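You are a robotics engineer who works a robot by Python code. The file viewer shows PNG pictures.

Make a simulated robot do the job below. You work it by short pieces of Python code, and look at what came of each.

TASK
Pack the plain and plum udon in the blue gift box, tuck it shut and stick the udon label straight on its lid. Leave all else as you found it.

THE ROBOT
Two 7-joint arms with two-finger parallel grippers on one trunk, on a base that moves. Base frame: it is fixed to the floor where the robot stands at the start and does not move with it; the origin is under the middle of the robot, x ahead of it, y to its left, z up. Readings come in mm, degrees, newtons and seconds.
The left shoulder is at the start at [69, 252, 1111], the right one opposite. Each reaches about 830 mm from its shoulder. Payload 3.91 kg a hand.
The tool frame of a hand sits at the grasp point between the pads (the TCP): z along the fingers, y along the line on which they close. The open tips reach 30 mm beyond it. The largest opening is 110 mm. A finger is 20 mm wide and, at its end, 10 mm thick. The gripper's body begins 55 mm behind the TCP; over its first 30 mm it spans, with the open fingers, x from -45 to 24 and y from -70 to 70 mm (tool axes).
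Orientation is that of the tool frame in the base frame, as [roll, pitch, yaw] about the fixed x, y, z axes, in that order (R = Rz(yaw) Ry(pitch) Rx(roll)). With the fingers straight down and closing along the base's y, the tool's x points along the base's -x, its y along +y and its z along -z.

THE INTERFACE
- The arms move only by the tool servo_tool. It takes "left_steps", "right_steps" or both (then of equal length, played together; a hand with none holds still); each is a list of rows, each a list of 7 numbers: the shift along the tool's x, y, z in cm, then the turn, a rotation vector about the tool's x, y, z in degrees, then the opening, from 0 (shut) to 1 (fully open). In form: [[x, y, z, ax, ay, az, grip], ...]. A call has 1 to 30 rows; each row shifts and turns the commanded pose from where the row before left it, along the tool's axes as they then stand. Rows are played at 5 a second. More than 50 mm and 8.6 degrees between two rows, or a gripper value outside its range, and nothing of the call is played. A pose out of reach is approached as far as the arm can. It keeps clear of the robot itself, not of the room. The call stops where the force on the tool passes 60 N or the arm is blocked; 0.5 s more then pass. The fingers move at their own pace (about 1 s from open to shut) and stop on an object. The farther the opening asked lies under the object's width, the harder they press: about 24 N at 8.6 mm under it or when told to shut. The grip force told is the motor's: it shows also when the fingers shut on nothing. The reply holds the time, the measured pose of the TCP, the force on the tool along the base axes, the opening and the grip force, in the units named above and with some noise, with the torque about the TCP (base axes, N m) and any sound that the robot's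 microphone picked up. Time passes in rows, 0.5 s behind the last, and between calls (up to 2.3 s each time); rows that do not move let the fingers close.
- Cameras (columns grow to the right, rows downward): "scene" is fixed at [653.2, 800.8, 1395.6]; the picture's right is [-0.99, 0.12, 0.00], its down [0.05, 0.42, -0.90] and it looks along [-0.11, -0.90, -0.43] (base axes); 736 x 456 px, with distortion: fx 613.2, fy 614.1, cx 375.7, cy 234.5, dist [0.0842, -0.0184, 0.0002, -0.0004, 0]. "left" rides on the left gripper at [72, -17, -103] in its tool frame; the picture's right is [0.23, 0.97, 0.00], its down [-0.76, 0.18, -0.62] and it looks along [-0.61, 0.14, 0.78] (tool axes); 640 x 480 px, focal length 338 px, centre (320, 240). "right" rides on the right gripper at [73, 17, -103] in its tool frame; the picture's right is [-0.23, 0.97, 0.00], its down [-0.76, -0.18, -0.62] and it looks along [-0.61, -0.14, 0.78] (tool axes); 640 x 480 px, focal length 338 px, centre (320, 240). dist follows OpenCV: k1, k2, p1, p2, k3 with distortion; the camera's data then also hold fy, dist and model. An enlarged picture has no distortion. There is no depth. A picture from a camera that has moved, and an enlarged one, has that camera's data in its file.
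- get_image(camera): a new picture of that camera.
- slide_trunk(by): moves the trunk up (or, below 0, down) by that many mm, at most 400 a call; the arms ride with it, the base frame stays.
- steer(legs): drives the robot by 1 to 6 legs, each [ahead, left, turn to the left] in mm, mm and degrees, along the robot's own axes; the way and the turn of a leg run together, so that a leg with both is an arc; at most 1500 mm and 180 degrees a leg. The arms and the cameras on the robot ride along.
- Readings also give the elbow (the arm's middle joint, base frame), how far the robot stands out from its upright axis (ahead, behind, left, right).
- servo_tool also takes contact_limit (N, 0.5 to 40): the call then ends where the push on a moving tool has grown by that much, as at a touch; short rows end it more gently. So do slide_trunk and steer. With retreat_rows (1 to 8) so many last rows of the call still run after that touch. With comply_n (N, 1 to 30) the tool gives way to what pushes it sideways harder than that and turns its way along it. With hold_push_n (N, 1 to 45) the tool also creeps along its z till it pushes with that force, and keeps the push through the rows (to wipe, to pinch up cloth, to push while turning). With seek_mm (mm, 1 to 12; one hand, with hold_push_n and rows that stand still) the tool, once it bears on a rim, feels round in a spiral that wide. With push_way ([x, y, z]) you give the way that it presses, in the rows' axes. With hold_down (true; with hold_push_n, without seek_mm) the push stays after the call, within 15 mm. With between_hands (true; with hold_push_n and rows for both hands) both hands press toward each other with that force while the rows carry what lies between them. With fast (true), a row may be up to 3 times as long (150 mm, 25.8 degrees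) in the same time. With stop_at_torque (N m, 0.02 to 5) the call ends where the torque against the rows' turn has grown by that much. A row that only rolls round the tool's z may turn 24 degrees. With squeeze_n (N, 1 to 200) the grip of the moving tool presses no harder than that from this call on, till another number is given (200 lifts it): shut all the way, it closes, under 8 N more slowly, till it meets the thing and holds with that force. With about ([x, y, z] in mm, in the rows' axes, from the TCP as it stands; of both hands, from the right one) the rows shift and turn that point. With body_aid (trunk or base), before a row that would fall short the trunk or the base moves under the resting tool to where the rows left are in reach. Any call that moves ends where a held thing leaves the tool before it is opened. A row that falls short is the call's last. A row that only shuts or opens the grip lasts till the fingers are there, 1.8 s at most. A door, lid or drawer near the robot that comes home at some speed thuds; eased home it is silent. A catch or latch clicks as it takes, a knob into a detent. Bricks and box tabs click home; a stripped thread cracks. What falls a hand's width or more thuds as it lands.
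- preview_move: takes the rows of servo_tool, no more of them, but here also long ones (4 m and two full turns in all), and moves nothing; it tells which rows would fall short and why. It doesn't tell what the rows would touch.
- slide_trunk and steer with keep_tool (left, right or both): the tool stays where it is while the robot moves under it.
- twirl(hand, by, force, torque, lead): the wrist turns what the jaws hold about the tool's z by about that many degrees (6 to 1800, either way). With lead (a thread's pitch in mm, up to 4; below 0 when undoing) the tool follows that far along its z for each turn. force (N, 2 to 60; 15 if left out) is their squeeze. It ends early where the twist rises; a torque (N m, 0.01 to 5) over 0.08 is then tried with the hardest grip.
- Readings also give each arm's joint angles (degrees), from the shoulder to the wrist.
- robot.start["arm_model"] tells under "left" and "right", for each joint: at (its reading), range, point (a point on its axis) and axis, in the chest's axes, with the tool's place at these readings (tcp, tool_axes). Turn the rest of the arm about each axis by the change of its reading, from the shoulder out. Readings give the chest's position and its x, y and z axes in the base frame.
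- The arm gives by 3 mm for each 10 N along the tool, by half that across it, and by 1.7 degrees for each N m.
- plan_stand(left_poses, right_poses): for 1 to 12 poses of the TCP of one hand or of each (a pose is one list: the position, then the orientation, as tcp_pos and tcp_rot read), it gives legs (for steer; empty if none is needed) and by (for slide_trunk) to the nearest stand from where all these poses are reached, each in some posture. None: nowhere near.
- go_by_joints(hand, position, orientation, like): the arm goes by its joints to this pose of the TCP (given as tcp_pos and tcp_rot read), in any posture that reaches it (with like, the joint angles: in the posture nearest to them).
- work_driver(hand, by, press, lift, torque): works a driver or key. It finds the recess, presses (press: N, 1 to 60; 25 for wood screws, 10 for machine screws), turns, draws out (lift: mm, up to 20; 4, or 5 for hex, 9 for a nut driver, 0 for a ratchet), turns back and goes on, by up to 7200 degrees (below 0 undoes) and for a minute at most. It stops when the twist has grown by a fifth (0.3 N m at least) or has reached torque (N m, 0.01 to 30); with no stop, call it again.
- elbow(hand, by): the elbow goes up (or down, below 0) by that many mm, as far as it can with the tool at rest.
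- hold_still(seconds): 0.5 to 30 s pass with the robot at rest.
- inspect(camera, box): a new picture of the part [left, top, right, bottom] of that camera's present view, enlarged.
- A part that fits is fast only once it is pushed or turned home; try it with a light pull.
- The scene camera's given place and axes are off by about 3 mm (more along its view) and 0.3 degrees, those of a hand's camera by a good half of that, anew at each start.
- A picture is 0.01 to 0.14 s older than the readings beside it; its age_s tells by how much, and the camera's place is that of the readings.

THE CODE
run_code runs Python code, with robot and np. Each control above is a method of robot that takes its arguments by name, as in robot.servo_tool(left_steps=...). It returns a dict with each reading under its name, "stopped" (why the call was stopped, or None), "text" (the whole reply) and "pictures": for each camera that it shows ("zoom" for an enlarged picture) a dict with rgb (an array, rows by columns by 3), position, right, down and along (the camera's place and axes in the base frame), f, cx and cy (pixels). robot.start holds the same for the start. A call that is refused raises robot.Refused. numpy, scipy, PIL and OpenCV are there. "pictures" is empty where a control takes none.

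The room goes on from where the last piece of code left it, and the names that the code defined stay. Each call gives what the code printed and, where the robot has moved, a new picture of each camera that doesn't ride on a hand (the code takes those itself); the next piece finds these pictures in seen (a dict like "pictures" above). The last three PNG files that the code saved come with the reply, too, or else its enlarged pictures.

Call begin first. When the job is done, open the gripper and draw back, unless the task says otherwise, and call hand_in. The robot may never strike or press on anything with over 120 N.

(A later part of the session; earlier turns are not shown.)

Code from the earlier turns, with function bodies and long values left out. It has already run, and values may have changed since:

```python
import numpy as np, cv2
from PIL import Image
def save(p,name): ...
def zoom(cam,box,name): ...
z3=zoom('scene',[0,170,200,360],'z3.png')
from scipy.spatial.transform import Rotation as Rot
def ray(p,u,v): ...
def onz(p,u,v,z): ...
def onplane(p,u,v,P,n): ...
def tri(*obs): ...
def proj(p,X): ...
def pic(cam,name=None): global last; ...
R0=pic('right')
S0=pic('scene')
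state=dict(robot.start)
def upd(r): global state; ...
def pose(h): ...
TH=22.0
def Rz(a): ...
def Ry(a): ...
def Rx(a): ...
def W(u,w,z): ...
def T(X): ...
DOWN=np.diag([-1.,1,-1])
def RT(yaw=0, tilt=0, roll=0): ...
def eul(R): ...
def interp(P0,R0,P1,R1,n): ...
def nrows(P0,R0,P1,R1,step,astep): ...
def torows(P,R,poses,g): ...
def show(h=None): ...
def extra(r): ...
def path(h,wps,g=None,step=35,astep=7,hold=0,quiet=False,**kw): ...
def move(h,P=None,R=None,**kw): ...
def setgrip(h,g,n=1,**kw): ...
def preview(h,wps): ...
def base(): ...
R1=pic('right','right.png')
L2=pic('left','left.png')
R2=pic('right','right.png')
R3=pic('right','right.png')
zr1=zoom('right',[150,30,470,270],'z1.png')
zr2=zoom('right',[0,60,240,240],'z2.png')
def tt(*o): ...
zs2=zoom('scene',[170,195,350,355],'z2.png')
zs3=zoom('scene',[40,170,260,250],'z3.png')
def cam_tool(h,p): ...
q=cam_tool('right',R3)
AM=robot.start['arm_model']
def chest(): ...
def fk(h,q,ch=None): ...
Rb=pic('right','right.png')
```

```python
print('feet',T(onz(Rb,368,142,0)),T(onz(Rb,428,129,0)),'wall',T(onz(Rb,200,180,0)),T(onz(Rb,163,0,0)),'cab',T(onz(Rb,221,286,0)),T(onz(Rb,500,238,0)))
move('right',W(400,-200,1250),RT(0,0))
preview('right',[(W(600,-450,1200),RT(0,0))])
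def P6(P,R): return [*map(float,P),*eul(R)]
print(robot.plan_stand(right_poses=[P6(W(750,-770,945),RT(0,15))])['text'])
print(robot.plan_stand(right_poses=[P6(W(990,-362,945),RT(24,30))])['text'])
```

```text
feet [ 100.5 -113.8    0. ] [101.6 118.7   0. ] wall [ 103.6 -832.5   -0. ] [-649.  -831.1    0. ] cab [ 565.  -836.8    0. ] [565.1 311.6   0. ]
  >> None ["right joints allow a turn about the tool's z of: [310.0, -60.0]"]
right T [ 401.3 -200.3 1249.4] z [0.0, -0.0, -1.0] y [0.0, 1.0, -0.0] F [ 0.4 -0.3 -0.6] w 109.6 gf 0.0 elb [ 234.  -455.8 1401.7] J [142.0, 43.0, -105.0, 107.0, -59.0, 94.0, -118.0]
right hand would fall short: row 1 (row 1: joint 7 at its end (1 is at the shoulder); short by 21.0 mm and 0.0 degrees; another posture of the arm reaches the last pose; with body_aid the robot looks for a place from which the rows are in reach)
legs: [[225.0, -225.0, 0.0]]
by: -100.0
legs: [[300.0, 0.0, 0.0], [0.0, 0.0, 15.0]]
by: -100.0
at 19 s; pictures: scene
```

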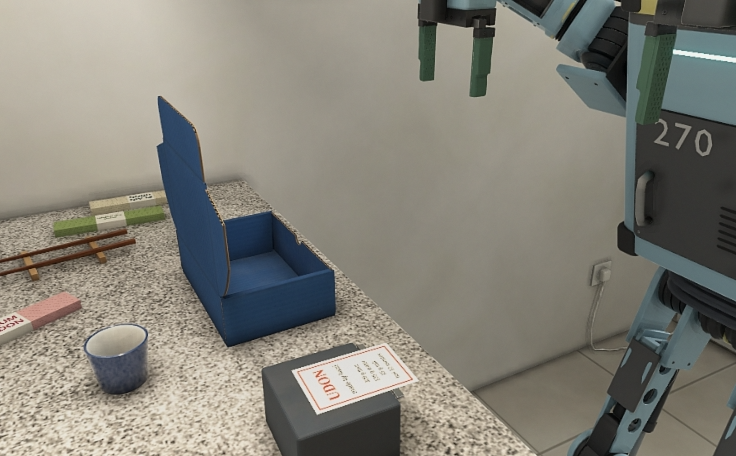

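```python
from scipy.optimize import least_squares
def chest_at(u,w,z,hd=0):
    f=(1246.7-z)/126.3
    pitch=11.9+17.1*f; x=0.5+51.4*f
    A=Rz(TH+hd)@Ry(pitch)
    return W(u,w,z)+Rz(TH+hd)@np.array([x,0,0]),A
def rodr(a,t):
    K=np.array([[0,-a[2],a[1]],[a[2],0,-a[0]],[-a[1],a[0],0]]);return np.eye(3)+np.sin(t)*K+(1-np.cos(t))*K@K
AMn={h:dict(p=np.array(AM[h]['point']),a=np.array([np.array(a)/np.linalg.norm(a) for a in AM[h]['axis']]),at=np.array(AM[h]['at']),tcp=np.array(AM[h]['tcp']),ax=np.array(AM[h]['tool_axes']).T,rg=np.array(AM[h]['range'])) for h in AM}
def fk(h,q,ch=None):
    m=AMn[h];C,A=ch if ch is not None else chest()
    R=np.eye(3);t=np.zeros(3);pts=[]
    for i in range(7):
        p=m['p'][i];pts.append(R@p+t)
        Ri=rodr(m['a'][i],np.radians(q[i]-m['at'][i]))
        t=R@(p-Ri@p)+t;R=R@Ri
    return C+A@(R@m['tcp']+t),A@R@m['ax'],[C+A@x for x in pts]
def ik(h,P,R,ch,j3,q0=None):
    m=AMn[h];idx=[0,1,3,4,5,6]
    def full(x):
        q=np.zeros(7);q[idx]=x;q[2]=j3;return q
    def res(x):
        p,r,_=fk(h,full(x),ch);return np.r_[p-P,100*(r-R).ravel()]
    best=None
    for s in ([q0] if q0 is not None else [])+[[100,35,0,60,-70,70,j7] for j7 in(-110,0,110)]:
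        x0=np.clip(np.array(s,float)[idx],m['rg'][idx,0]+1,m['rg'][idx,1]-1)
        o=least_squares(res,x0,bounds=(m['rg'][idx,0],m['rg'][idx,1]),max_nfev=40)
        if best is None or o.cost<best.cost:best=o
        if o.cost<0.5:break
    return full(best.x),np.sqrt(2*best.cost)
def boxdist(X,lo,hi): return np.linalg.norm(np.maximum(0,np.maximum(np.array(lo)-X,X-np.array(hi))),axis=1)
def clear(h,q,ch,obs):
    P,R,pts=fk(h,q,ch);pts=[T(x) for x in pts]
    seg=lambda a,b,r0,r1:[(a+(b-a)*t,r0+(r1-r0)*t) for t in np.linspace(0,1,12)]
    S=seg(pts[1],pts[3],65,70)+seg(pts[3],pts[5],70,55)+seg(pts[5],T(P-R[:,2]*100),55,50)
    X=np.array([s[0] for s in S]);r=np.array([s[1] for s in S])
    return {k:round(float((boxdist(X,*b)-r).min())) for k,b in obs.items()},pts[3],pts[5]
OBS=dict(wall=([-1000,-1000,0],[2000,-830,3000]),lid=([744,-435,986],[756,-203,1202]),wings=([744,-495,986],[756,-143,1130]),top=([520,-830,0],[1125,900,912]))
def survey(h,P,R,ch,obs=OBS,js=range(-130,1,20)):
    q0=None
    for j3 in js:
        q,e=ik(h,P,R,ch,j3,q0)
        if e<2:
            q0=q;c,el,wr=clear(h,q,ch,obs);print('  ',np.round(q).astype(int).tolist(),c,'elb',el.round(),'wr',wr.round())
for b in[(280,-200,1170),(300,-280,1200)]:
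    print('plain',b);survey('right',W(750,-770,945),RT(0,10,-8)@Rz(180),chest_at(*b))
print(np.round(Rz(TH).T@RT(0,10,-8),2).tolist())
for b in[(320,-300,1150),(320,-380,1150),(320,-380,1240)]:
    print('plum',b);survey('right',W(975,-369,945),RT(24,30)@Rz(180),chest_at(*b))
for b in[(320,-300,1150),(320,-200,1150)]:
    print('plum L',b);survey('left',W(990,-362,945),RT(0,10,-20)@Rz(180),chest_at(*b))
```

```text
plain (280, -200, 1170)
   [142, 79, -130, 93, -95, 71, 15] {'wall': -14, 'lid': 255, 'wings': 195, 'top': 81} elb [ 416. -774. 1188.] wr [ 717. -744. 1130.]
   [125, 81, -110, 93, -99, 74, 14] {'wall': -16, 'lid': 255, 'wings': 195, 'top': 81} elb [ 413. -776. 1170.] wr [ 717. -744. 1130.]
   [108, 81, -90, 93, -101, 77, 14] {'wall': -16, 'lid': 255, 'wings': 195, 'top': 81} elb [ 411. -776. 1156.] wr [ 717. -744. 1130.]
   [90, 81, -70, 93, -104, 80, 13] {'wall': -16, 'lid': 255, 'wings': 195, 'top': 81} elb [ 411. -776. 1141.] wr [ 717. -744. 1130.]
   [74, 79, -50, 93, -107, 84, 12] {'wall': -14, 'lid': 255, 'wings': 195, 'top': 81} elb [ 410. -774. 1123.] wr [ 717. -744. 1130.]
   [59, 75, -30, 93, -112, 89, 10] {'wall': -9, 'lid': 255, 'wings': 195, 'top': 81} elb [ 412. -769. 1095.] wr [ 717. -744. 1130.]
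   [49, 65, -10, 93, -122, 99, 5] {'wall': 8, 'lid': 255, 'wings': 195, 'top': 81} elb [ 421. -752. 1046.] wr [ 717. -744. 1130.]
plain (300, -280, 1200)
   [133, 76, -130, 105, -101, 68, 32] {'wall': -70, 'lid': 255, 'wings': 195, 'top': 81} elb [ 441. -849. 1219.] wr [ 717. -744. 1130.]
   [116, 78, -110, 105, -104, 73, 31] {'wall': -70, 'lid': 255, 'wings': 195, 'top': 81} elb [ 436. -852. 1197.] wr [ 717. -744. 1130.]
   [99, 79, -90, 105, -106, 76, 30] {'wall': -70, 'lid': 255, 'wings': 195, 'top': 81} elb [ 432. -852. 1178.] wr [ 717. -744. 1130.]
   [81, 78, -70, 105, -109, 80, 28] {'wall': -70, 'lid': 255, 'wings': 195, 'top': 81} elb [ 430. -852. 1159.] wr [ 717. -744. 1130.]
   [65, 76, -50, 105, -112, 84, 27] {'wall': -70, 'lid': 255, 'wings': 195, 'top': 81} elb [ 427. -849. 1136.] wr [ 717. -744. 1130.]
   [50, 71, -30, 105, -117, 91, 24] {'wall': -70, 'lid': 255, 'wings': 195, 'top': 81} elb [ 426. -841. 1101.] wr [ 717. -744. 1130.]
   [40, 59, -10, 105, -127, 103, 17] {'wall': -53, 'lid': 255, 'wings': 195, 'top': 81} elb [ 431. -813. 1039.] wr [ 717. -744. 1130.]
[[-0.98, 0.02, 0.17], [-0.0, 0.99, -0.14], [-0.17, -0.14, -0.98]]
plum (320, -300, 1150)
   [136, 14, -130, 79, -83, 37, 42] {'wall': 152, 'lid': 15, 'wings': -4, 'top': 70} elb [ 693. -608. 1239.] wr [ 888. -408. 1110.]
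   [124, 20, -110, 79, -98, 51, 42] {'wall': 120, 'lid': 25, 'wings': -11, 'top': 70} elb [ 698. -640. 1182.] wr [ 888. -408. 1110.]
   [111, 22, -90, 79, -111, 63, 38] {'wall': 110, 'lid': 27, 'wings': -11, 'top': 70} elb [ 697. -650. 1122.] wr [ 888. -408. 1110.]
   [99, 20, -70, 79, -123, 75, 32] {'wall': 120, 'lid': 23, 'wings': -17, 'top': 70} elb [ 690. -640. 1062.] wr [ 888. -408. 1110.]
   [87, 14, -50, 79, -138, 85, 22] {'wall': 152, 'lid': 12, 'wings': -35, 'top': 23} elb [ 678. -608. 1005.] wr [ 888. -408. 1110.]
   [78, 3, -30, 79, -155, 94, 10] {'wall': 208, 'lid': -14, 'wings': -60, 'top': -21} elb [ 659. -552.  961.] wr [ 888. -408. 1110.]
plum (320, -380, 1150)
   [134, 2, -130, 70, -78, 39, 44] {'wall': 133, 'lid': 20, 'wings': -3, 'top': 70} elb [ 699. -618. 1233.] wr [ 888. -408. 1110.]
   [123, 8, -110, 70, -97, 52, 45] {'wall': 111, 'lid': 30, 'wings': -5, 'top': 70} elb [ 710. -649. 1180.] wr [ 888. -408. 1110.]
   [111, 10, -90, 70, -112, 65, 41] {'wall': 100, 'lid': 33, 'wings': -4, 'top': 70} elb [ 710. -660. 1121.] wr [ 888. -408. 1110.]
   [99, 8, -70, 70, -127, 76, 34] {'wall': 111, 'lid': 28, 'wings': -9, 'top': 70} elb [ 702. -649. 1062.] wr [ 888. -408. 1110.]
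   [89, 2, -50, 70, -144, 85, 24] {'wall': 133, 'lid': 16, 'wings': -28, 'top': 28} elb [ 685. -618. 1010.] wr [ 888. -408. 1110.]
   [80, -9, -30, 70, -164, 92, 11] {'wall': 133, 'lid': -9, 'wings': -55, 'top': -7} elb [ 660. -566.  975.] wr [ 888. -408. 1110.]
plum (320, -380, 1240)
   [107, -3, -130, 51, -78, 36, 34] {'wall': 133, 'lid': 4, 'wings': -10, 'top': 70} elb [ 674. -589. 1238.] wr [ 888. -408. 1110.]
   [99, 1, -110, 51, -98, 46, 35] {'wall': 133, 'lid': 11, 'wings': -22, 'top': 70} elb [ 674. -611. 1201.] wr [ 888. -408. 1110.]
   [90, 3, -90, 51, -115, 55, 31] {'wall': 133, 'lid': 11, 'wings': -32, 'top': 70} elb [ 668. -618. 1160.] wr [ 888. -408. 1110.]
   [81, 1, -70, 51, -131, 63, 25] {'wall': 133, 'lid': 6, 'wings': -39, 'top': 70} elb [ 656. -611. 1121.] wr [ 888. -408. 1110.]
   [73, -3, -50, 51, -148, 69, 17] {'wall': 133, 'lid': -3, 'wings': -51, 'top': 70} elb [ 640. -589. 1088.] wr [ 888. -408. 1110.]
   [67, -10, -30, 51, -164, 73, 7] {'wall': 133, 'lid': -19, 'wings': -63, 'top': 70} elb [ 622. -557. 1068.] wr [ 890. -409. 1110.]
plum L (320, -300, 1150)
   [123, -12, -130, 31, -37, 58, 29] {'wall': 452, 'lid': -41, 'wings': -37, 'top': 76} elb [ 698. -139. 1169.] wr [ 959. -297. 1121.]
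   [118, -9, -110, 31, -60, 63, 33] {'wall': 452, 'lid': -33, 'wings': -52, 'top': 76} elb [ 702. -128. 1151.] wr [ 959. -297. 1121.]
   [113, -8, -90, 31, -81, 68, 36] {'wall': 452, 'lid': -30, 'wings': -67, 'top': 76} elb [ 703. -125. 1130.] wr [ 959. -297. 1121.]
   [107, -9, -70, 31, -102, 74, 35] {'wall': 452, 'lid': -34, 'wings': -67, 'top': 76} elb [ 701. -128. 1109.] wr [ 959. -297. 1121.]
   [102, -12, -50, 31, -122, 80, 33] {'wall': 452, 'lid': -42, 'wings': -67, 'top': 76} elb [ 695. -139. 1091.] wr [ 959. -297. 1121.]
   [99, -16, -30, 31, -142, 84, 29] {'wall': 452, 'lid': -55, 'wings': -61, 'top': 76} elb [ 688. -155. 1078.] wr [ 959. -297. 1121.]
   [97, -21, -10, 31, -163, 87, 24] {'wall': 452, 'lid': -66, 'wings': -66, 'top': 76} elb [ 680. -174. 1073.] wr [ 959. -297. 1121.]
plum L (320, -200, 1150)
at 19 s; pictures: none, as the robot has not moved
```

```python
path('right',[(W(380,-230,1250),RT(-60,5)),(W(360,-260,1250),RT(-120,0)),(W(350,-280,1250),RT(0,10)@Rz(180))])
move('left',W(350,270,1270),RT(0,10))
for b in[(300,-130,1150),(300,-80,1150),(280,-130,1150)]:
    print('plain',b);survey('right',W(750,-770,945),RT(0,15,-10)@Rz(180),chest_at(*b),js=range(-140,1,35))
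```

```text
>> None ["right joints allow a turn about the tool's z of: [110.0, -230.0]"]
right T [ 348.4 -280.  1251.5] z [0.17, -0.0, -0.99] y [0.0, -1.0, 0.0] F [-0.  -0.1 -0.2] w 109.6 gf 0.1 elb [ 146.4 -530.7 1377.5] J [152.0, 61.0, -110.0, 124.0, -66.0, 93.0, 60.0]
  >> None ["left joints allow a turn about the tool's z of: [60.0, -290.0]"]
left T [ 353.3  267.5 1270.1] z [0.18, -0.0, -0.98] y [0.0, 1.0, 0.0] F [ 0.3 -1.  -0.6] w 109.7 gf 0.1 elb [ 178.7  521.8 1353.5] J [137.0, 60.0, -90.0, 121.0, -67.0, 102.0, -116.0]
plain (300, -130, 1150)
   [161, 88, -140, 90, -100, 72, 5] {'wall': 27, 'lid': 250, 'wings': 191, 'top': 78} elb [ 394. -714. 1146.] wr [ 702. -737. 1126.]
   [127, 89, -105, 90, -101, 73, 5] {'wall': 27, 'lid': 250, 'wings': 191, 'top': 78} elb [ 394. -714. 1141.] wr [ 702. -737. 1126.]
   [93, 89, -70, 90, -101, 73, 4] {'wall': 27, 'lid': 250, 'wings': 191, 'top': 78} elb [ 394. -714. 1138.] wr [ 702. -737. 1126.]
   [59, 88, -35, 90, -102, 74, 4] {'wall': 27, 'lid': 250, 'wings': 191, 'top': 78} elb [ 394. -714. 1132.] wr [ 702. -737. 1126.]
   [34, 79, 0, 90, -111, 84, 1] {'wall': 27, 'lid': 250, 'wings': 191, 'top': 78} elb [ 397. -709. 1085.] wr [ 702. -737. 1126.]
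plain (300, -80, 1150)
   [159, 86, -140, 79, -95, 68, -5] {'wall': 27, 'lid': 247, 'wings': 189, 'top': 78} elb [ 403. -663. 1153.] wr [ 702. -737. 1126.]
   [127, 87, -105, 79, -97, 71, -5] {'wall': 27, 'lid': 247, 'wings': 189, 'top': 78} elb [ 402. -663. 1143.] wr [ 702. -737. 1126.]
   [93, 87, -70, 79, -99, 72, -6] {'wall': 27, 'lid': 247, 'wings': 189, 'top': 78} elb [ 402. -663. 1135.] wr [ 702. -737. 1126.]
   [61, 86, -35, 79, -102, 75, -6] {'wall': 27, 'lid': 247, 'wings': 189, 'top': 78} elb [ 402. -663. 1123.] wr [ 702. -737. 1126.]
   [41, 75, 0, 79, -115, 86, -10] {'wall': 27, 'lid': 245, 'wings': 188, 'top': 78} elb [ 410. -653. 1067.] wr [ 702. -737. 1126.]
plain (280, -130, 1150)
   [157, 83, -140, 86, -96, 68, 5] {'wall': 27, 'lid': 250, 'wings': 191, 'top': 78} elb [ 396. -710. 1164.] wr [ 702. -737. 1126.]
   [126, 85, -105, 86, -100, 72, 4] {'wall': 27, 'lid': 250, 'wings': 191, 'top': 78} elb [ 395. -711. 1145.] wr [ 702. -737. 1126.]
   [94, 85, -70, 86, -102, 75, 4] {'wall': 27, 'lid': 250, 'wings': 191, 'top': 78} elb [ 394. -711. 1131.] wr [ 702. -737. 1126.]
   [64, 83, -35, 86, -106, 79, 3] {'wall': 27, 'lid': 250, 'wings': 191, 'top': 78} elb [ 395. -710. 1110.] wr [ 702. -737. 1126.]
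   [46, 68, 0, 86, -122, 94, -4] {'wall': 27, 'lid': 249, 'wings': 191, 'top': 78} elb [ 410. -691. 1036.] wr [ 702. -737. 1126.]
at 26 s; pictures: scene
```

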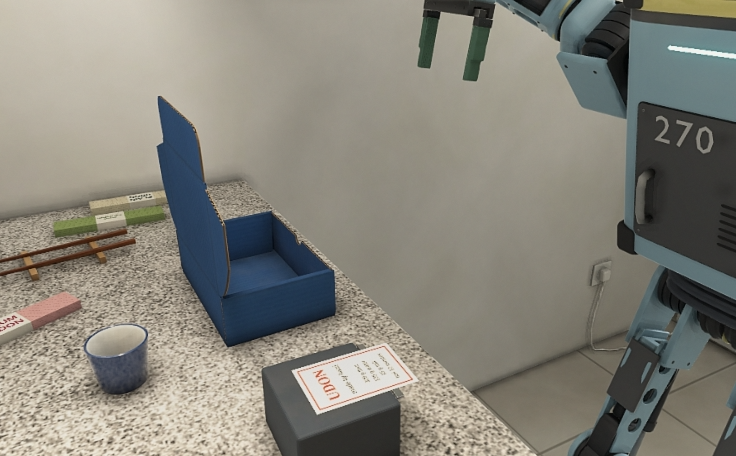

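```python
r=upd(robot.steer(legs=[[280,-97,0]]));extra(r);base();show()
FL=Rz(180)
move('right',W(680,-640,1230),RT(0,25)@FL)
r=upd(robot.slide_trunk(by=-90));extra(r);base();show()
R4=pic('right','right.png')
```

```text
base T [278.2 -94.8] hd 0.3000000000000007 trunk [-495.0, 20.0] out [425.0, 280.0, 589.0, 602.0] chest [ 273.9  -96.4 1246.4]
left T [ 625.6  175.  1270.4] z [0.18, 0.0, -0.98] y [-0.0, 1.0, -0.0] F [-0.1 -0.3  0.5] w 109.7 gf 0.0 elb [ 451.2  431.2 1355.6] J [137.0, 59.0, -90.0, 121.0, -67.0, 102.0, -116.0]
right T [ 623.6 -374.6 1251.5] z [0.17, -0.0, -0.99] y [0.01, -1.0, 0.01] F [-0.5 -0.5 -0.4] w 109.6 gf 0.0 elb [ 424.1 -627.2 1375.7] J [153.0, 61.0, -110.0, 124.0, -66.0, 93.0, 60.0]
  >> None ["right joints allow a turn about the tool's z of: [160.0, -180.0]"]
right T [ 682.9 -641.4 1229. ] z [0.42, 0.0, -0.91] y [0.0, -1.0, -0.0] F [ 0.5  0.2 -0.5] w 109.6 gf 0.1 elb [ 333.2 -678.7 1261.1] J [146.0, 89.0, -106.0, 101.0, -89.0, 93.0, 13.0]
base T [278.2 -94.8] hd 0.3000000000000007 trunk [-410.0, 104.0] out [445.0, 287.0, 598.0, 645.0] chest [ 318.7  -96.8 1157.5]
left T [ 627.3  174.2 1177.5] z [0.17, 0.0, -0.98] y [-0.0, 1.0, 0.0] F [ 0.4  0.6 -1.3] w 109.7 gf 0.0 elb [ 515.7  428.5 1211.9] J [130.0, 59.0, -60.0, 127.0, -66.0, 114.0, -106.0]
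right T [ 680.8 -640.9 1136.8] z [0.42, 0.0, -0.91] y [-0.0, -1.0, -0.0] F [ 0.9 -0.1 -2.5] w 109.6 gf 0.1 elb [ 334.6 -682.2 1161.4] J [119.0, 96.0, -64.0, 108.0, -87.0, 94.0, 13.0]
at 33 s; pictures: scene, right.png
```

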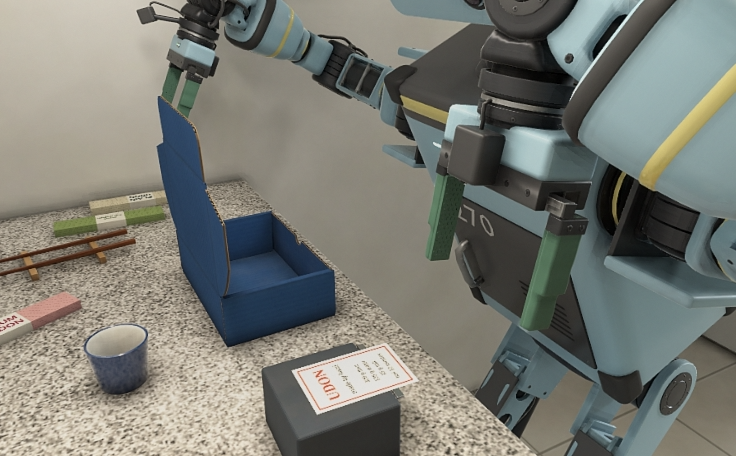

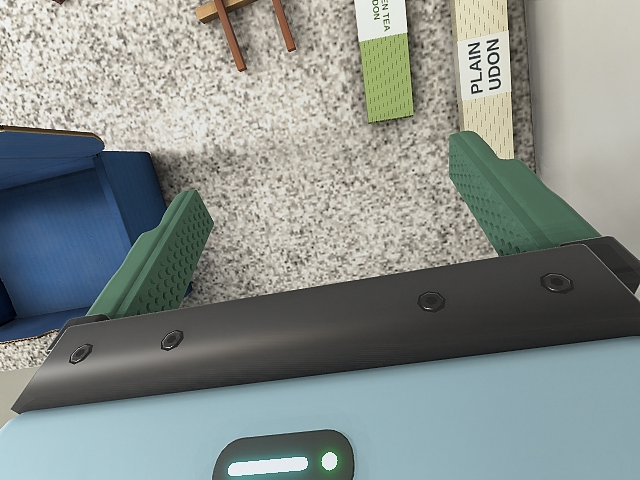

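```python
move('right',W(745,-735,1060),RT(0,20,-10)@FL,g=0.58)
R5=pic('right','right.png')
zs=zoom('scene',[40,60,280,240],'z1.png')
```

```text
>> None ["right joints allow a turn about the tool's z of: [170.0, -170.0]"]
right T [ 746.2 -733.2 1061.7] z [0.34, -0.17, -0.92] y [-0.06, -0.99, 0.16] F [-0.4 -0.   0. ] w 63.4 gf 0.1 elb [ 385.2 -679.4 1151.1] J [95.0, 87.0, -52.0, 89.0, -102.0, 87.0, 2.0]
at 34 s; pictures: scene, right.png, z1.png
```

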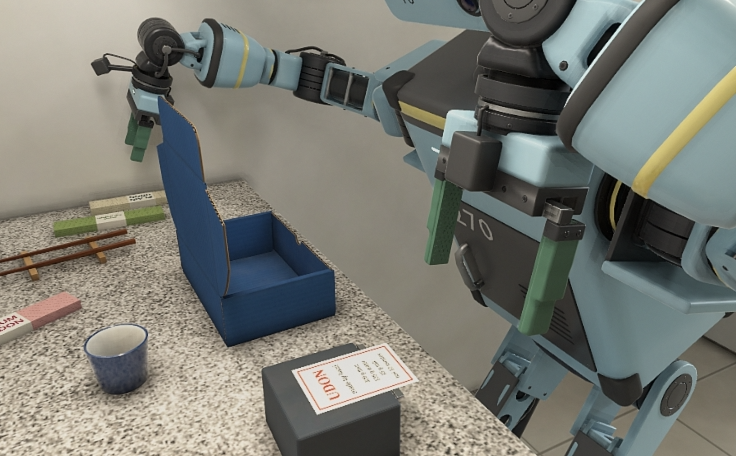

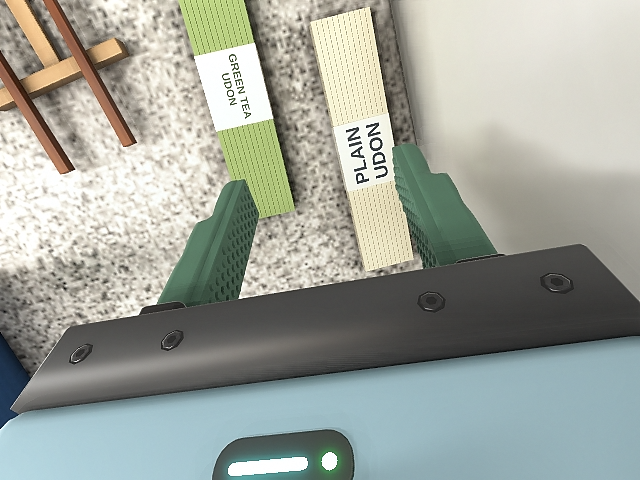

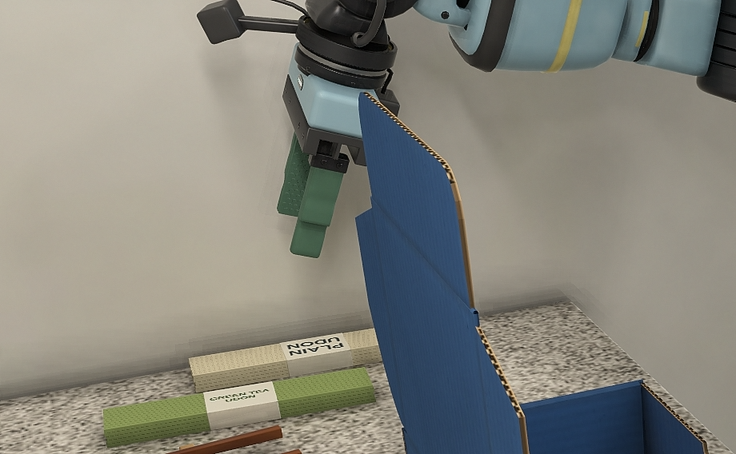

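```python
def crop(p,box,s,name,pts=None):
    im=Image.fromarray(p['rgb']).crop(box).resize(((box[2]-box[0])*s,(box[3]-box[1])*s),Image.BICUBIC);im.save(name)
print(tt((R4,465,39),(R5,333,127)),tt((R4,508,31),(R5,388,113)),tt((R4,470,99),(R5,347,191)))
print('green',tt((R4,413,115),(R5,294,212)),tt((R4,360,42),(R5,217,131)),tt((R4,407,33),(R5,273,118)))
print('plain',[T(onz(R5,u,v,931)) for u,v in[(311,21),(370,7),(413,260),(366,270)]])
print('counter end',[T(onz(R5,u,v,912)) for u,v in[(390,0),(416,145)]],[T(onz(R4,u,v,912)) for u,v in[(523,0),(535,170)]])
print('far L corner',tt((R5,311,21),(zs3,166,222)))
```

```text
(array([ 777. , -764.4,  933.1]), array([2.6, 2.6])) (array([ 777.3, -808.5,  913.9]), array([0.1, 0.1])) (array([ 729.4, -763.4,  931.6]), array([3.1, 3.1]))
green (array([ 725.6, -717.6,  923.6]), array([0.2, 0.2])) (array([ 798.4, -681.1,  918.3]), array([1., 1.])) (array([ 796.5, -723.3,  914.9]), array([0.8, 0.8]))
plain [array([ 846.9, -766. ,  931. ]), array([ 845. , -806.1,  931. ]), array([ 661. , -799.5,  931. ]), array([ 664.2, -760.1,  931. ])]
counter end [array([ 850.6, -826.5,  912. ]), array([ 747.8, -825.8,  912. ])] [array([ 798.7, -823.3,  912. ]), array([ 652.3, -824.4,  912. ])]
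far L corner (array([ 846.3, -766.8,  919.9]), array([3.6, 3.6]))
at 34 s; pictures: none, as the robot has not moved
```

```python
def RW(yaw=0,tilt=0,roll=0): # tilt about w first, then roll about u, then yaw
    return Rz(TH+yaw)@Rx(roll)@Ry(-tilt)@DOWN
path('right',[(W(660,-660,1040),RT(0,0)@FL),(W(640,-640,960),None)],g=0)
R6=pic('right','right.png')
r=move('right',W(640,-640,930),None,step=2,contact_limit=3)
r=upd(robot.hold_still(seconds=0.5));show('right')
move('right',W(660,-660,1020),None)
```

```text
>> None ["right joints allow a turn about the tool's z of: [150.0, -180.0]"]
right T [ 640.2 -641.7  957. ] z [-0.0, -0.01, -1.0] y [-0.0, -1.0, 0.01] F [0.2 0.6 0. ] w 0.1 gf 18.8 elb [ 333.4 -680.  1172.4] J [84.0, 97.0, -61.0, 110.0, -88.0, 86.0, 14.0]
  >> stopped in row 13 (right hand): the force on the tool changed by as much as was asked; the commanded pose now lies on the row's line, as far along as the tool got ["right joints allow a turn about the tool's z of: [150.0, -180.0]", "stopped in row 13 (right hand): the force on the tool changed by as much as was asked; the commanded pose now lies on the row's line, as far along as the tool got"]
right T [ 641.5 -640.2  939.5] z [-0.0, -0.0, -1.0] y [-0.0, -1.0, 0.0] F [-0.1 -0.3  0.1] w 0.1 gf 18.8 elb [ 341.5 -681.9 1167.6] J [82.0, 97.0, -62.0, 109.0, -89.0, 83.0, 14.0]
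right T [ 641.5 -640.2  939.5] z [-0.0, -0.0, -1.0] y [-0.0, -1.0, 0.0] F [ 0.5 -0.  -0.7] w 0.1 gf 19.3 elb [ 341.5 -681.9 1167.6] J [82.0, 97.0, -62.0, 109.0, -89.0, 83.0, 14.0]
  >> None ["right joints allow a turn about the tool's z of: [160.0, -180.0]"]
right T [ 661.2 -662.5 1020.6] z [-0.0, -0.0, -1.0] y [-0.0, -1.0, 0.0] F [0.8 0.  0.4] w 0.1 gf 18.8 elb [ 356.2 -681.1 1159.7] J [87.0, 93.0, -52.0, 101.0, -87.0, 99.0, 10.0]
at 40 s; pictures: scene, right.png
```

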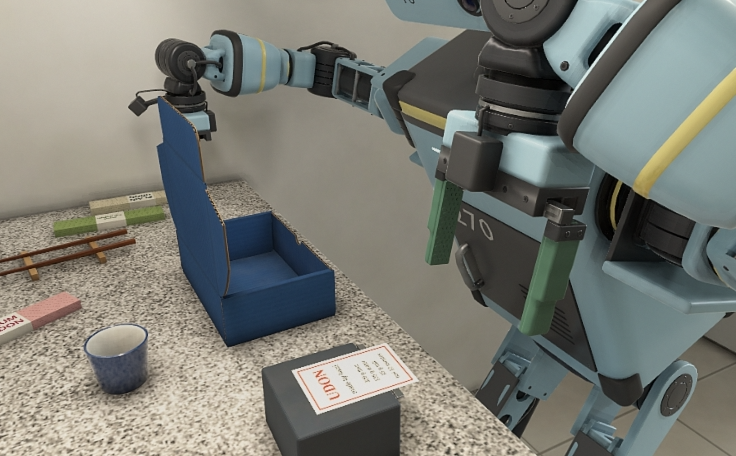

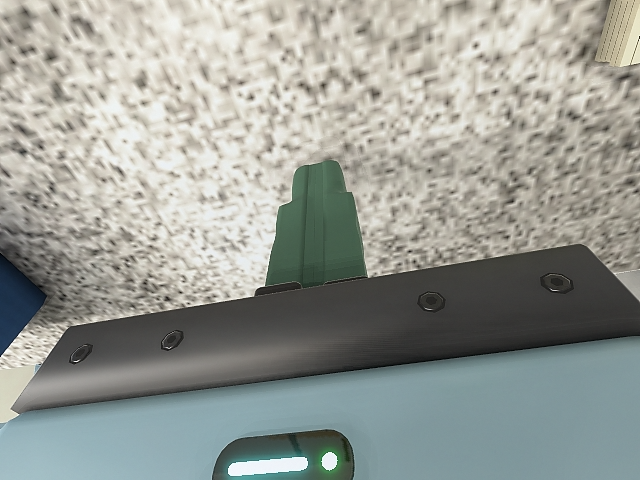

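```python
ZC=909.7
print('plain',[T(onz(R5,u,v,924.5)) for u,v in[(311,21),(370,7),(413,260),(366,270)]],'green',T(onz(R5,294,212,924.5)))
def tipto(tip,R,L=30): return np.array(tip)-R[:,2]*L
Rd=RW(0,8,-20)@FL
path('right',[(tipto(W(745,-775,985),Rd),Rd),(tipto(W(750,-789,945),Rd),Rd)],step=25)
R7=pic('right','right.png')
r=move('right',tipto(W(750,-789,918),Rd),Rd,step=2,contact_limit=2.5)
P,R=pose('right');print('tip',T(P+R[:,2]*30))
R8=pic('right','z1.png')
```

```text
plain [array([ 848.7, -766.8,  924.5]), array([ 846.7, -808. ,  924.5]), array([ 658. , -801.2,  924.5]), array([ 661.3, -760.8,  924.5])] green [ 725.9 -717.5  924.5]
  >> None ["right joints allow a turn about the tool's z of: [170.0, -170.0]"]
right T [ 746.6 -777.4  971.7] z [0.13, -0.33, -0.93] y [0.0, -0.94, 0.34] F [-0.   0.2 -0.4] w 0.1 gf 18.9 elb [ 415.5 -673.8 1124.9] J [83.0, 81.0, -51.0, 80.0, -115.0, 87.0, -4.0]
  >> stopped in row 9 (right hand): the force on the tool changed by as much as was asked; the commanded pose now lies on the row's line, as far along as the tool got ["right joints allow a turn about the tool's z of: [170.0, -170.0]", "stopped in row 9 (right hand): the force on the tool changed by as much as was asked; the commanded pose now lies on the row's line, as far along as the tool got"]
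right T [ 746.1 -776.2  957.5] z [0.14, -0.35, -0.93] y [-0.0, -0.94, 0.35] F [ 0.4  0.7 -0.2] w 0.1 gf 18.5 elb [ 413.3 -672.2 1122.1] J [81.0, 81.0, -52.0, 81.0, -116.0, 84.0, -2.0]
tip [ 750.3 -786.6  929.7]
at 45 s; pictures: scene, right.png, z1.png
```

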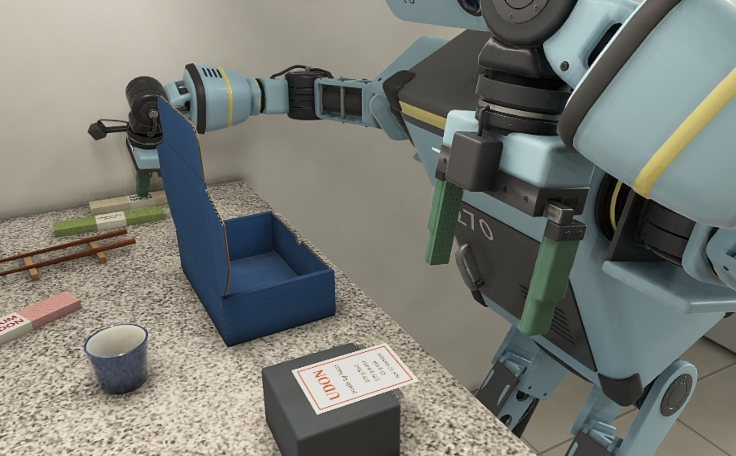

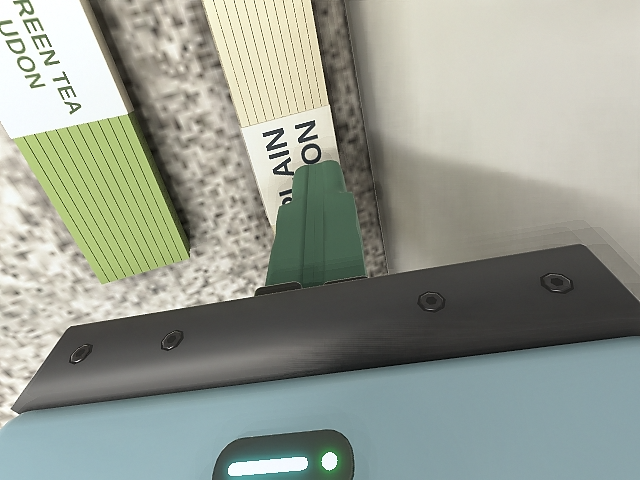

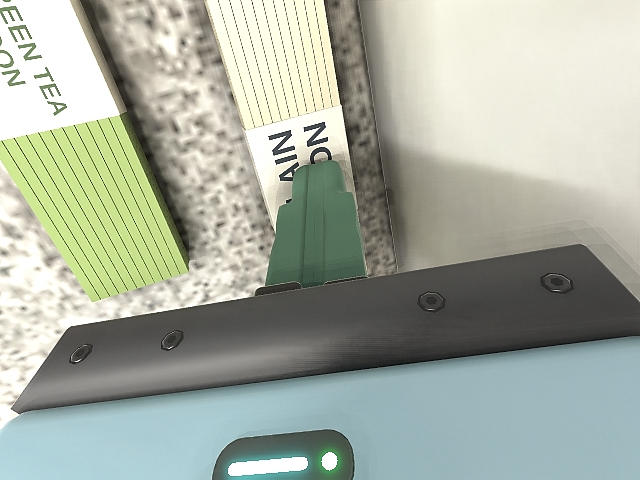

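```python
P,R=pose('right')
pw=(R.T@np.array([0,0,-1.])).tolist()
r=path('right',[(P,R),(P,R),(P+W(-40,16,0),R)],step=5,hold_push_n=4,push_way=pw)
R9=pic('right','right.png')
```

```text
>> None ["right joints allow a turn about the tool's z of: [160.0, -170.0]"]
right T [ 706.2 -761.2  956.3] z [0.14, -0.35, -0.93] y [-0.0, -0.94, 0.35] F [ 2.7 -1.2  6.4] w 0.1 gf 19.0 elb [ 371.7 -680.1 1149.5] J [77.0, 90.0, -54.0, 93.0, -111.0, 80.0, 4.0]
at 47 s; pictures: scene, right.png
```

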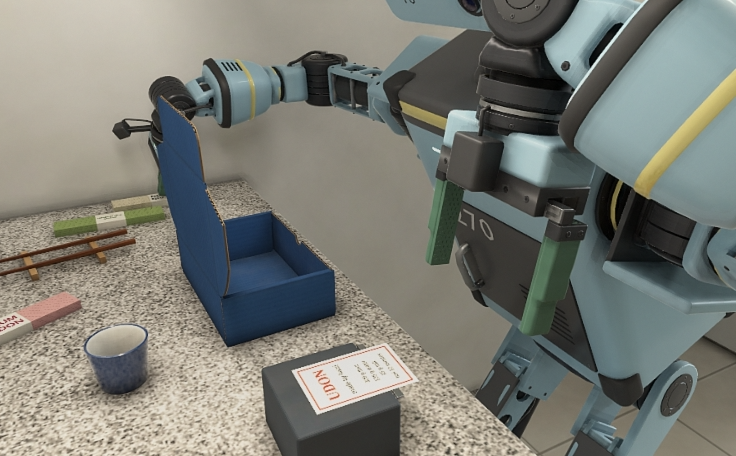

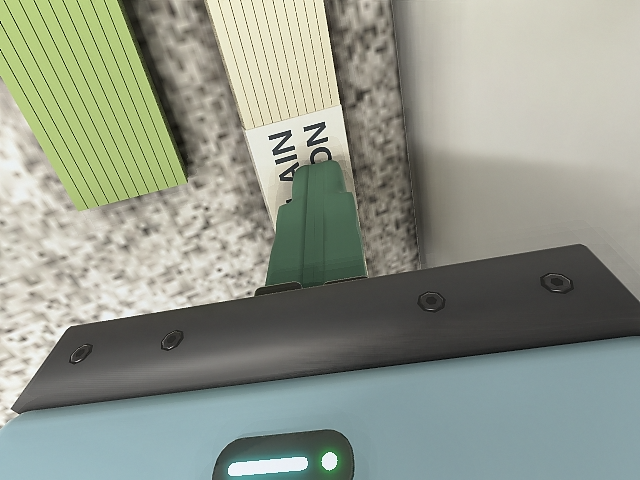

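```python
P,R=pose('right')
r=path('right',[(P+W(-45,19,0),R)],step=5,hold_push_n=4,push_way=pw)
P,R=pose('right')
path('right',[(P+W(0,5,30),R),(W(670,-742,1020),RW(0,12,-4)@FL)],step=20)
setgrip('right',0.56)
R10=pic('right','right.png')
```

```text
>> None ["right joints allow a turn about the tool's z of: [160.0, -180.0]"]
right T [ 661.3 -740.6  957.2] z [0.15, -0.35, -0.93] y [-0.0, -0.94, 0.35] F [ 2.  -1.1  4.4] w 0.1 gf 19.0 elb [ 330.9 -680.9 1181.3] J [74.0, 100.0, -57.0, 104.0, -108.0, 75.0, 10.0]
  >> None ["right joints allow a turn about the tool's z of: [170.0, -160.0]"]
right T [ 669.1 -741.9 1017.9] z [0.21, -0.06, -0.98] y [0.0, -1.0, 0.07] F [-0.3  0.4  0.5] w 0.1 gf 19.4 elb [ 327.2 -677.7 1186. ] J [79.0, 100.0, -50.0, 93.0, -87.0, 81.0, -4.0]
  >> None ["right joints allow a turn about the tool's z of: [170.0, -160.0]"]
right T [ 669.  -741.9 1017.9] z [0.21, -0.06, -0.98] y [0.0, -1.0, 0.07] F [0.5 0.2 0. ] w 61.8 gf 0.0 elb [ 327.2 -677.7 1186. ] J [79.0, 100.0, -50.0, 93.0, -87.0, 81.0, -4.0]
at 52 s; pictures: scene, right.png
```

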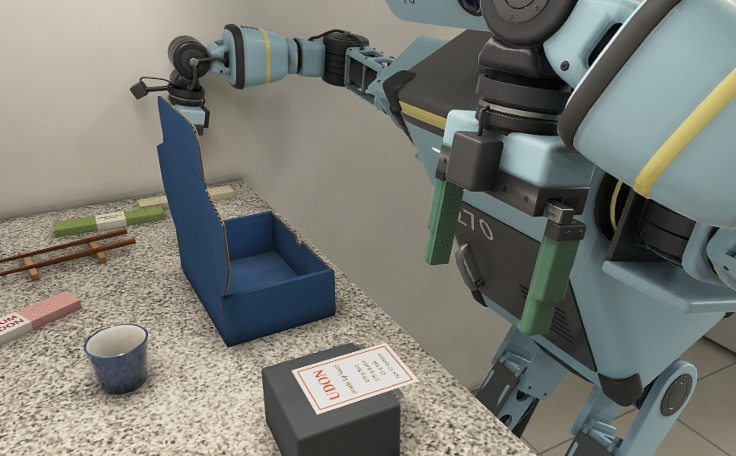

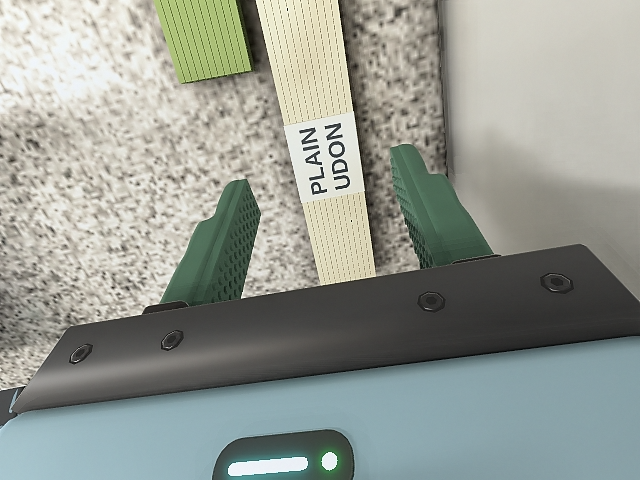

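```python
c=[T(onz(R10,u,v,925)) for u,v in[(284,125),(354,111),(364,191),(302,203)]];print(c)
C=np.mean(c,0);e=[T(onz(R10,u,v,925)) for u,v in[(256,0),(320,285),(340,0),(375,276)]]
d=(e[0]-e[1])+(e[2]-e[3]);yaw=np.degrees(np.arctan2(d[1],d[0]));print(C,yaw)
Rg=RW(yaw,0,-2)@FL
path('right',[(tipto(W(C[0],C[1],950),Rg),Rg)],step=20)
move('right',tipto(W(C[0],C[1],913),Rg),Rg,step=6,contact_limit=4)
R11=pic('right','z1.png')
setgrip('right',0,n=3,squeeze_n=12)
P,R=pose('right')
path('right',[(P+W(0,0,25),R),(P+W(0,30,80),R)],step=15,hold=2)
R12=pic('right','right.png')
```

```text
[array([ 694.4, -729.5,  925. ]), array([ 693. , -771.5,  925. ]), array([ 643.4, -769.3,  925. ]), array([ 644.5, -728.1,  925. ])]
[ 668.8 -749.6  925. ] -2.1969263047187293
  >> None ["right joints allow a turn about the tool's z of: [170.0, -160.0]"]
right T [ 669.  -748.2  980.1] z [-0.01, -0.03, -1.0] y [-0.04, -1.0, 0.03] F [-0.4 -0.8  0.2] w 61.8 gf 0.1 elb [ 366.  -679.4 1150.5] J [77.0, 91.0, -48.0, 85.0, -92.0, 93.0, -4.0]
  >> None ["right joints allow a turn about the tool's z of: [170.0, -160.0]"]
right T [ 667.3 -750.6  943.2] z [-0.0, -0.03, -1.0] y [-0.04, -1.0, 0.03] F [ 0.4 -0.1  0.6] w 61.8 gf 0.0 elb [ 370.  -682.6 1149.4] J [73.0, 91.0, -51.0, 84.0, -91.0, 87.0, -4.0]
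  >> None ["right joints allow a turn about the tool's z of: [170.0, -160.0]"]
right T [ 667.3 -750.5  943.2] z [-0.0, -0.03, -1.0] y [-0.04, -1.0, 0.03] F [ 0.1 -0.3  0.1] w 42.4 gf 11.1 elb [ 370.  -682.6 1149.4] J [73.0, 91.0, -51.0, 84.0, -91.0, 87.0, -4.0]
  >> None ["right joints allow a turn about the tool's z of: [170.0, -170.0]"]
right T [ 668.8 -720.1 1021.9] z [-0.0, -0.03, -1.0] y [-0.04, -1.0, 0.03] F [ 0.   0.1 -1.1] w 42.4 gf 11.8 elb [ 367.  -680.8 1156.2] J [79.0, 91.0, -42.0, 90.0, -92.0, 101.0, 1.0]
at 58 s; pictures: scene, z1.png, right.png
```

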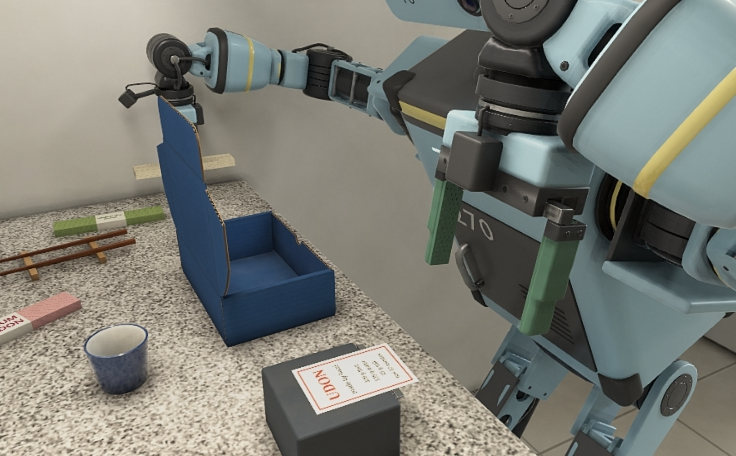

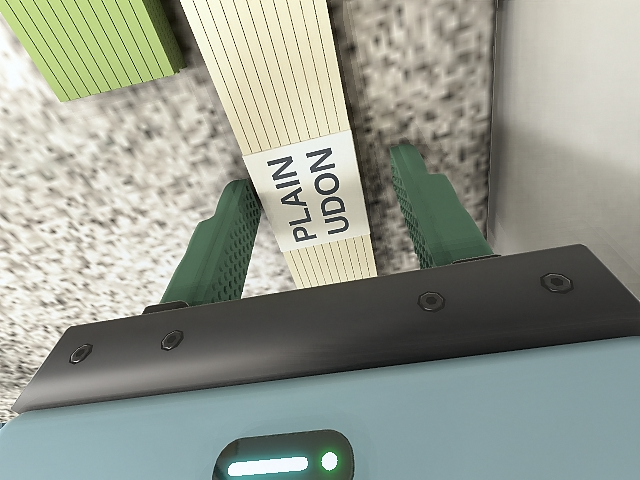

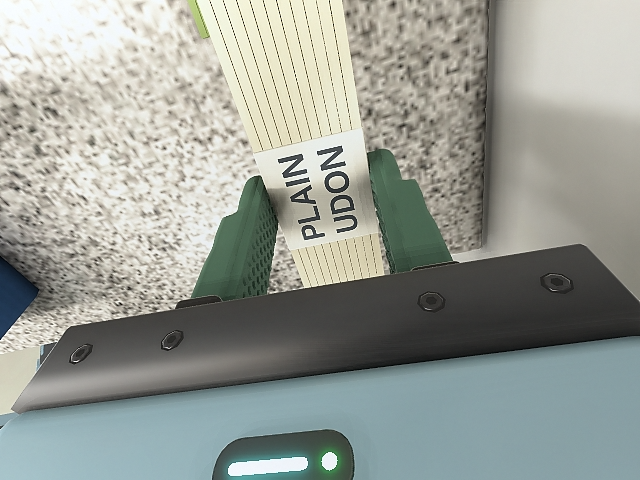

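```python
path('right',[(W(640,-660,1080),RW(10,0,0)@FL),(W(620,-520,1090),RW(90,0,0)@FL),(W(640,-350,1080),RW(90,0,0)@FL)],step=30,astep=6)
R13=pic('right','right.png')
```

```text
>> None ["right joints allow a turn about the tool's z of: [190.0, -150.0]"]
right T [ 636.5 -349.5 1080.2] z [0.01, -0.01, -1.0] y [1.0, -0.0, 0.01] F [-0.4  0.1 -0.3] w 42.4 gf 11.5 elb [ 532.  -617.5 1164.3] J [116.0, 59.0, -66.0, 131.0, -73.0, 108.0, -15.0]
at 63 s; pictures: scene, right.png
```

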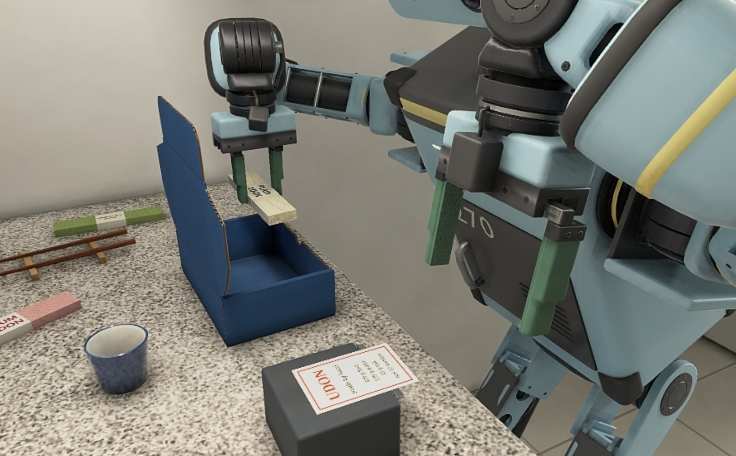

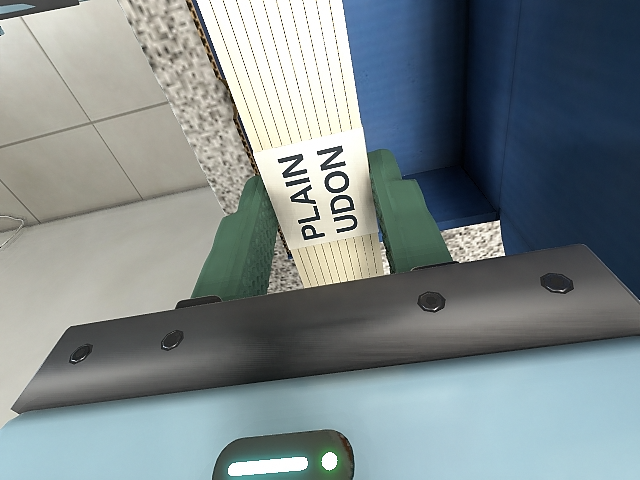

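```python
for z in(982,985):
    print(z,[T(onz(R13,u,v,z)) for u,v in[(500,220),(293,260),(190,0),(256,172)]],[T(onz(zr1,u,v,z)) for u,v in[(107,72),(207,260),(513,191),(499,190),(217,257)]],[T(onz(R3,u,v,z)) for u,v in[(407,10)]],[T(onz(zs2,u,v,z)) for u,v in[(577,214),(260,293),(398,46)]])
print('floor corner',T(onz(R13,463,166,913)),T(onz(zs2,404,155,913)),'base',[T(onz(zs2,u,v,ZC)) for u,v in[(276,430),(580,341),(148,211)]])
print(tt((R13,500,220),(zr1,207,260)),tt((R13,293,260),(zr1,107,72)))
Lz=pic('left','left.png')
zs=zoom('scene',[170,150,350,350],'z1.png')
```

```text
982 [array([ 752.2, -447.6,  982. ]), array([ 593.7, -450. ,  982. ]), array([ 592.2, -274.4,  982. ]), array([ 591.6, -369.3,  982. ])] [array([ 591.7, -442.8,  982. ]), array([ 750.9, -440.3,  982. ]), array([ 750.6, -194.3,  982. ]), array([ 746.8, -204.7,  982. ]), array([ 750.1, -431.5,  982. ])] [array([ 591. , -192.2,  982. ])] [array([ 585.7, -194.8,  982. ]), array([ 744.4, -197.3,  982. ]), array([ 588.1, -438.9,  982. ])]
985 [array([ 750.8, -445.1,  985. ]), array([ 594.6, -447.4,  985. ]), array([ 593.2, -274.5,  985. ]), array([ 592.6, -367.9,  985. ])] [array([ 590.4, -441.7,  985. ]), array([ 748.4, -439.2,  985. ]), array([ 748.2, -194.9,  985. ]), array([ 744.4, -205.3,  985. ]), array([ 747.7, -430.4,  985. ])] [array([ 589.7, -192.8,  985. ])] [array([ 588.1, -189.8,  985. ]), array([ 745.6, -192.2,  985. ]), array([ 590.4, -432.1,  985. ])]
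floor corner [ 748.1 -437.5  913. ] [ 592.4 -430.8  913. ] base [array([ 745.8, -193.1,  909.7]), array([ 587.3, -192.8,  909.7]), array([ 746.4, -441. ,  909.7])]
(array([ 746.4, -438.6,  990.3]), array([2., 2.])) (array([ 593.2, -445. ,  983.6]), array([3.1, 3.1]))
at 63 s; pictures: left.png, z1.png
```

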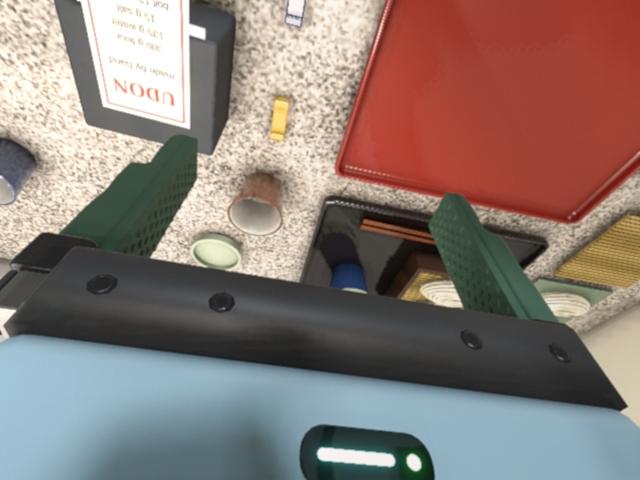

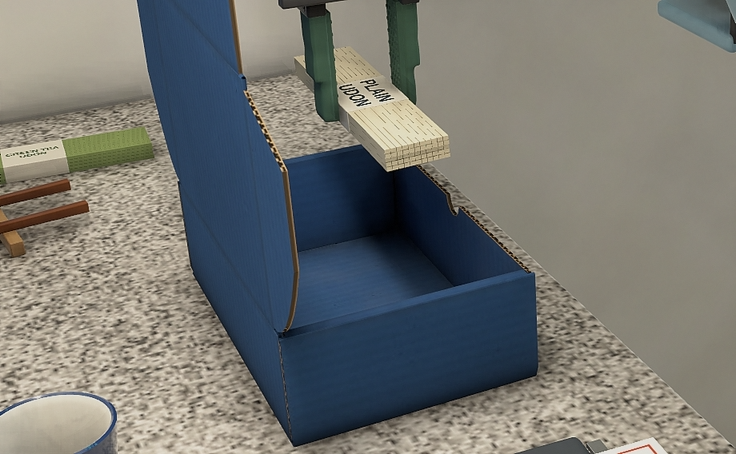

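```python
Rp=RW(90,0,-8)@FL
path('right',[(tipto(W(685,-318.5,1015),Rp),Rp)],step=20)
zs=zoom('scene',[150,60,370,350],'z1.png')
R14=pic('right','right.png')
print([T(onz(R14,u,v,984)) for u,v in[(500,220)]])
```

```text
>> None ["right joints allow a turn about the tool's z of: [180.0, -150.0]"]
right T [ 682.9 -320.4 1044.2] z [0.14, 0.0, -0.99] y [0.99, -0.0, 0.14] F [ 0.1 -0.7 -1.1] w 42.4 gf 11.4 elb [ 559.3 -602.7 1152.9] J [118.0, 55.0, -72.0, 129.0, -85.0, 102.0, -15.0]
[array([ 793.2, -396.5,  984. ])]
at 65 s; pictures: scene, z1.png, right.png
```

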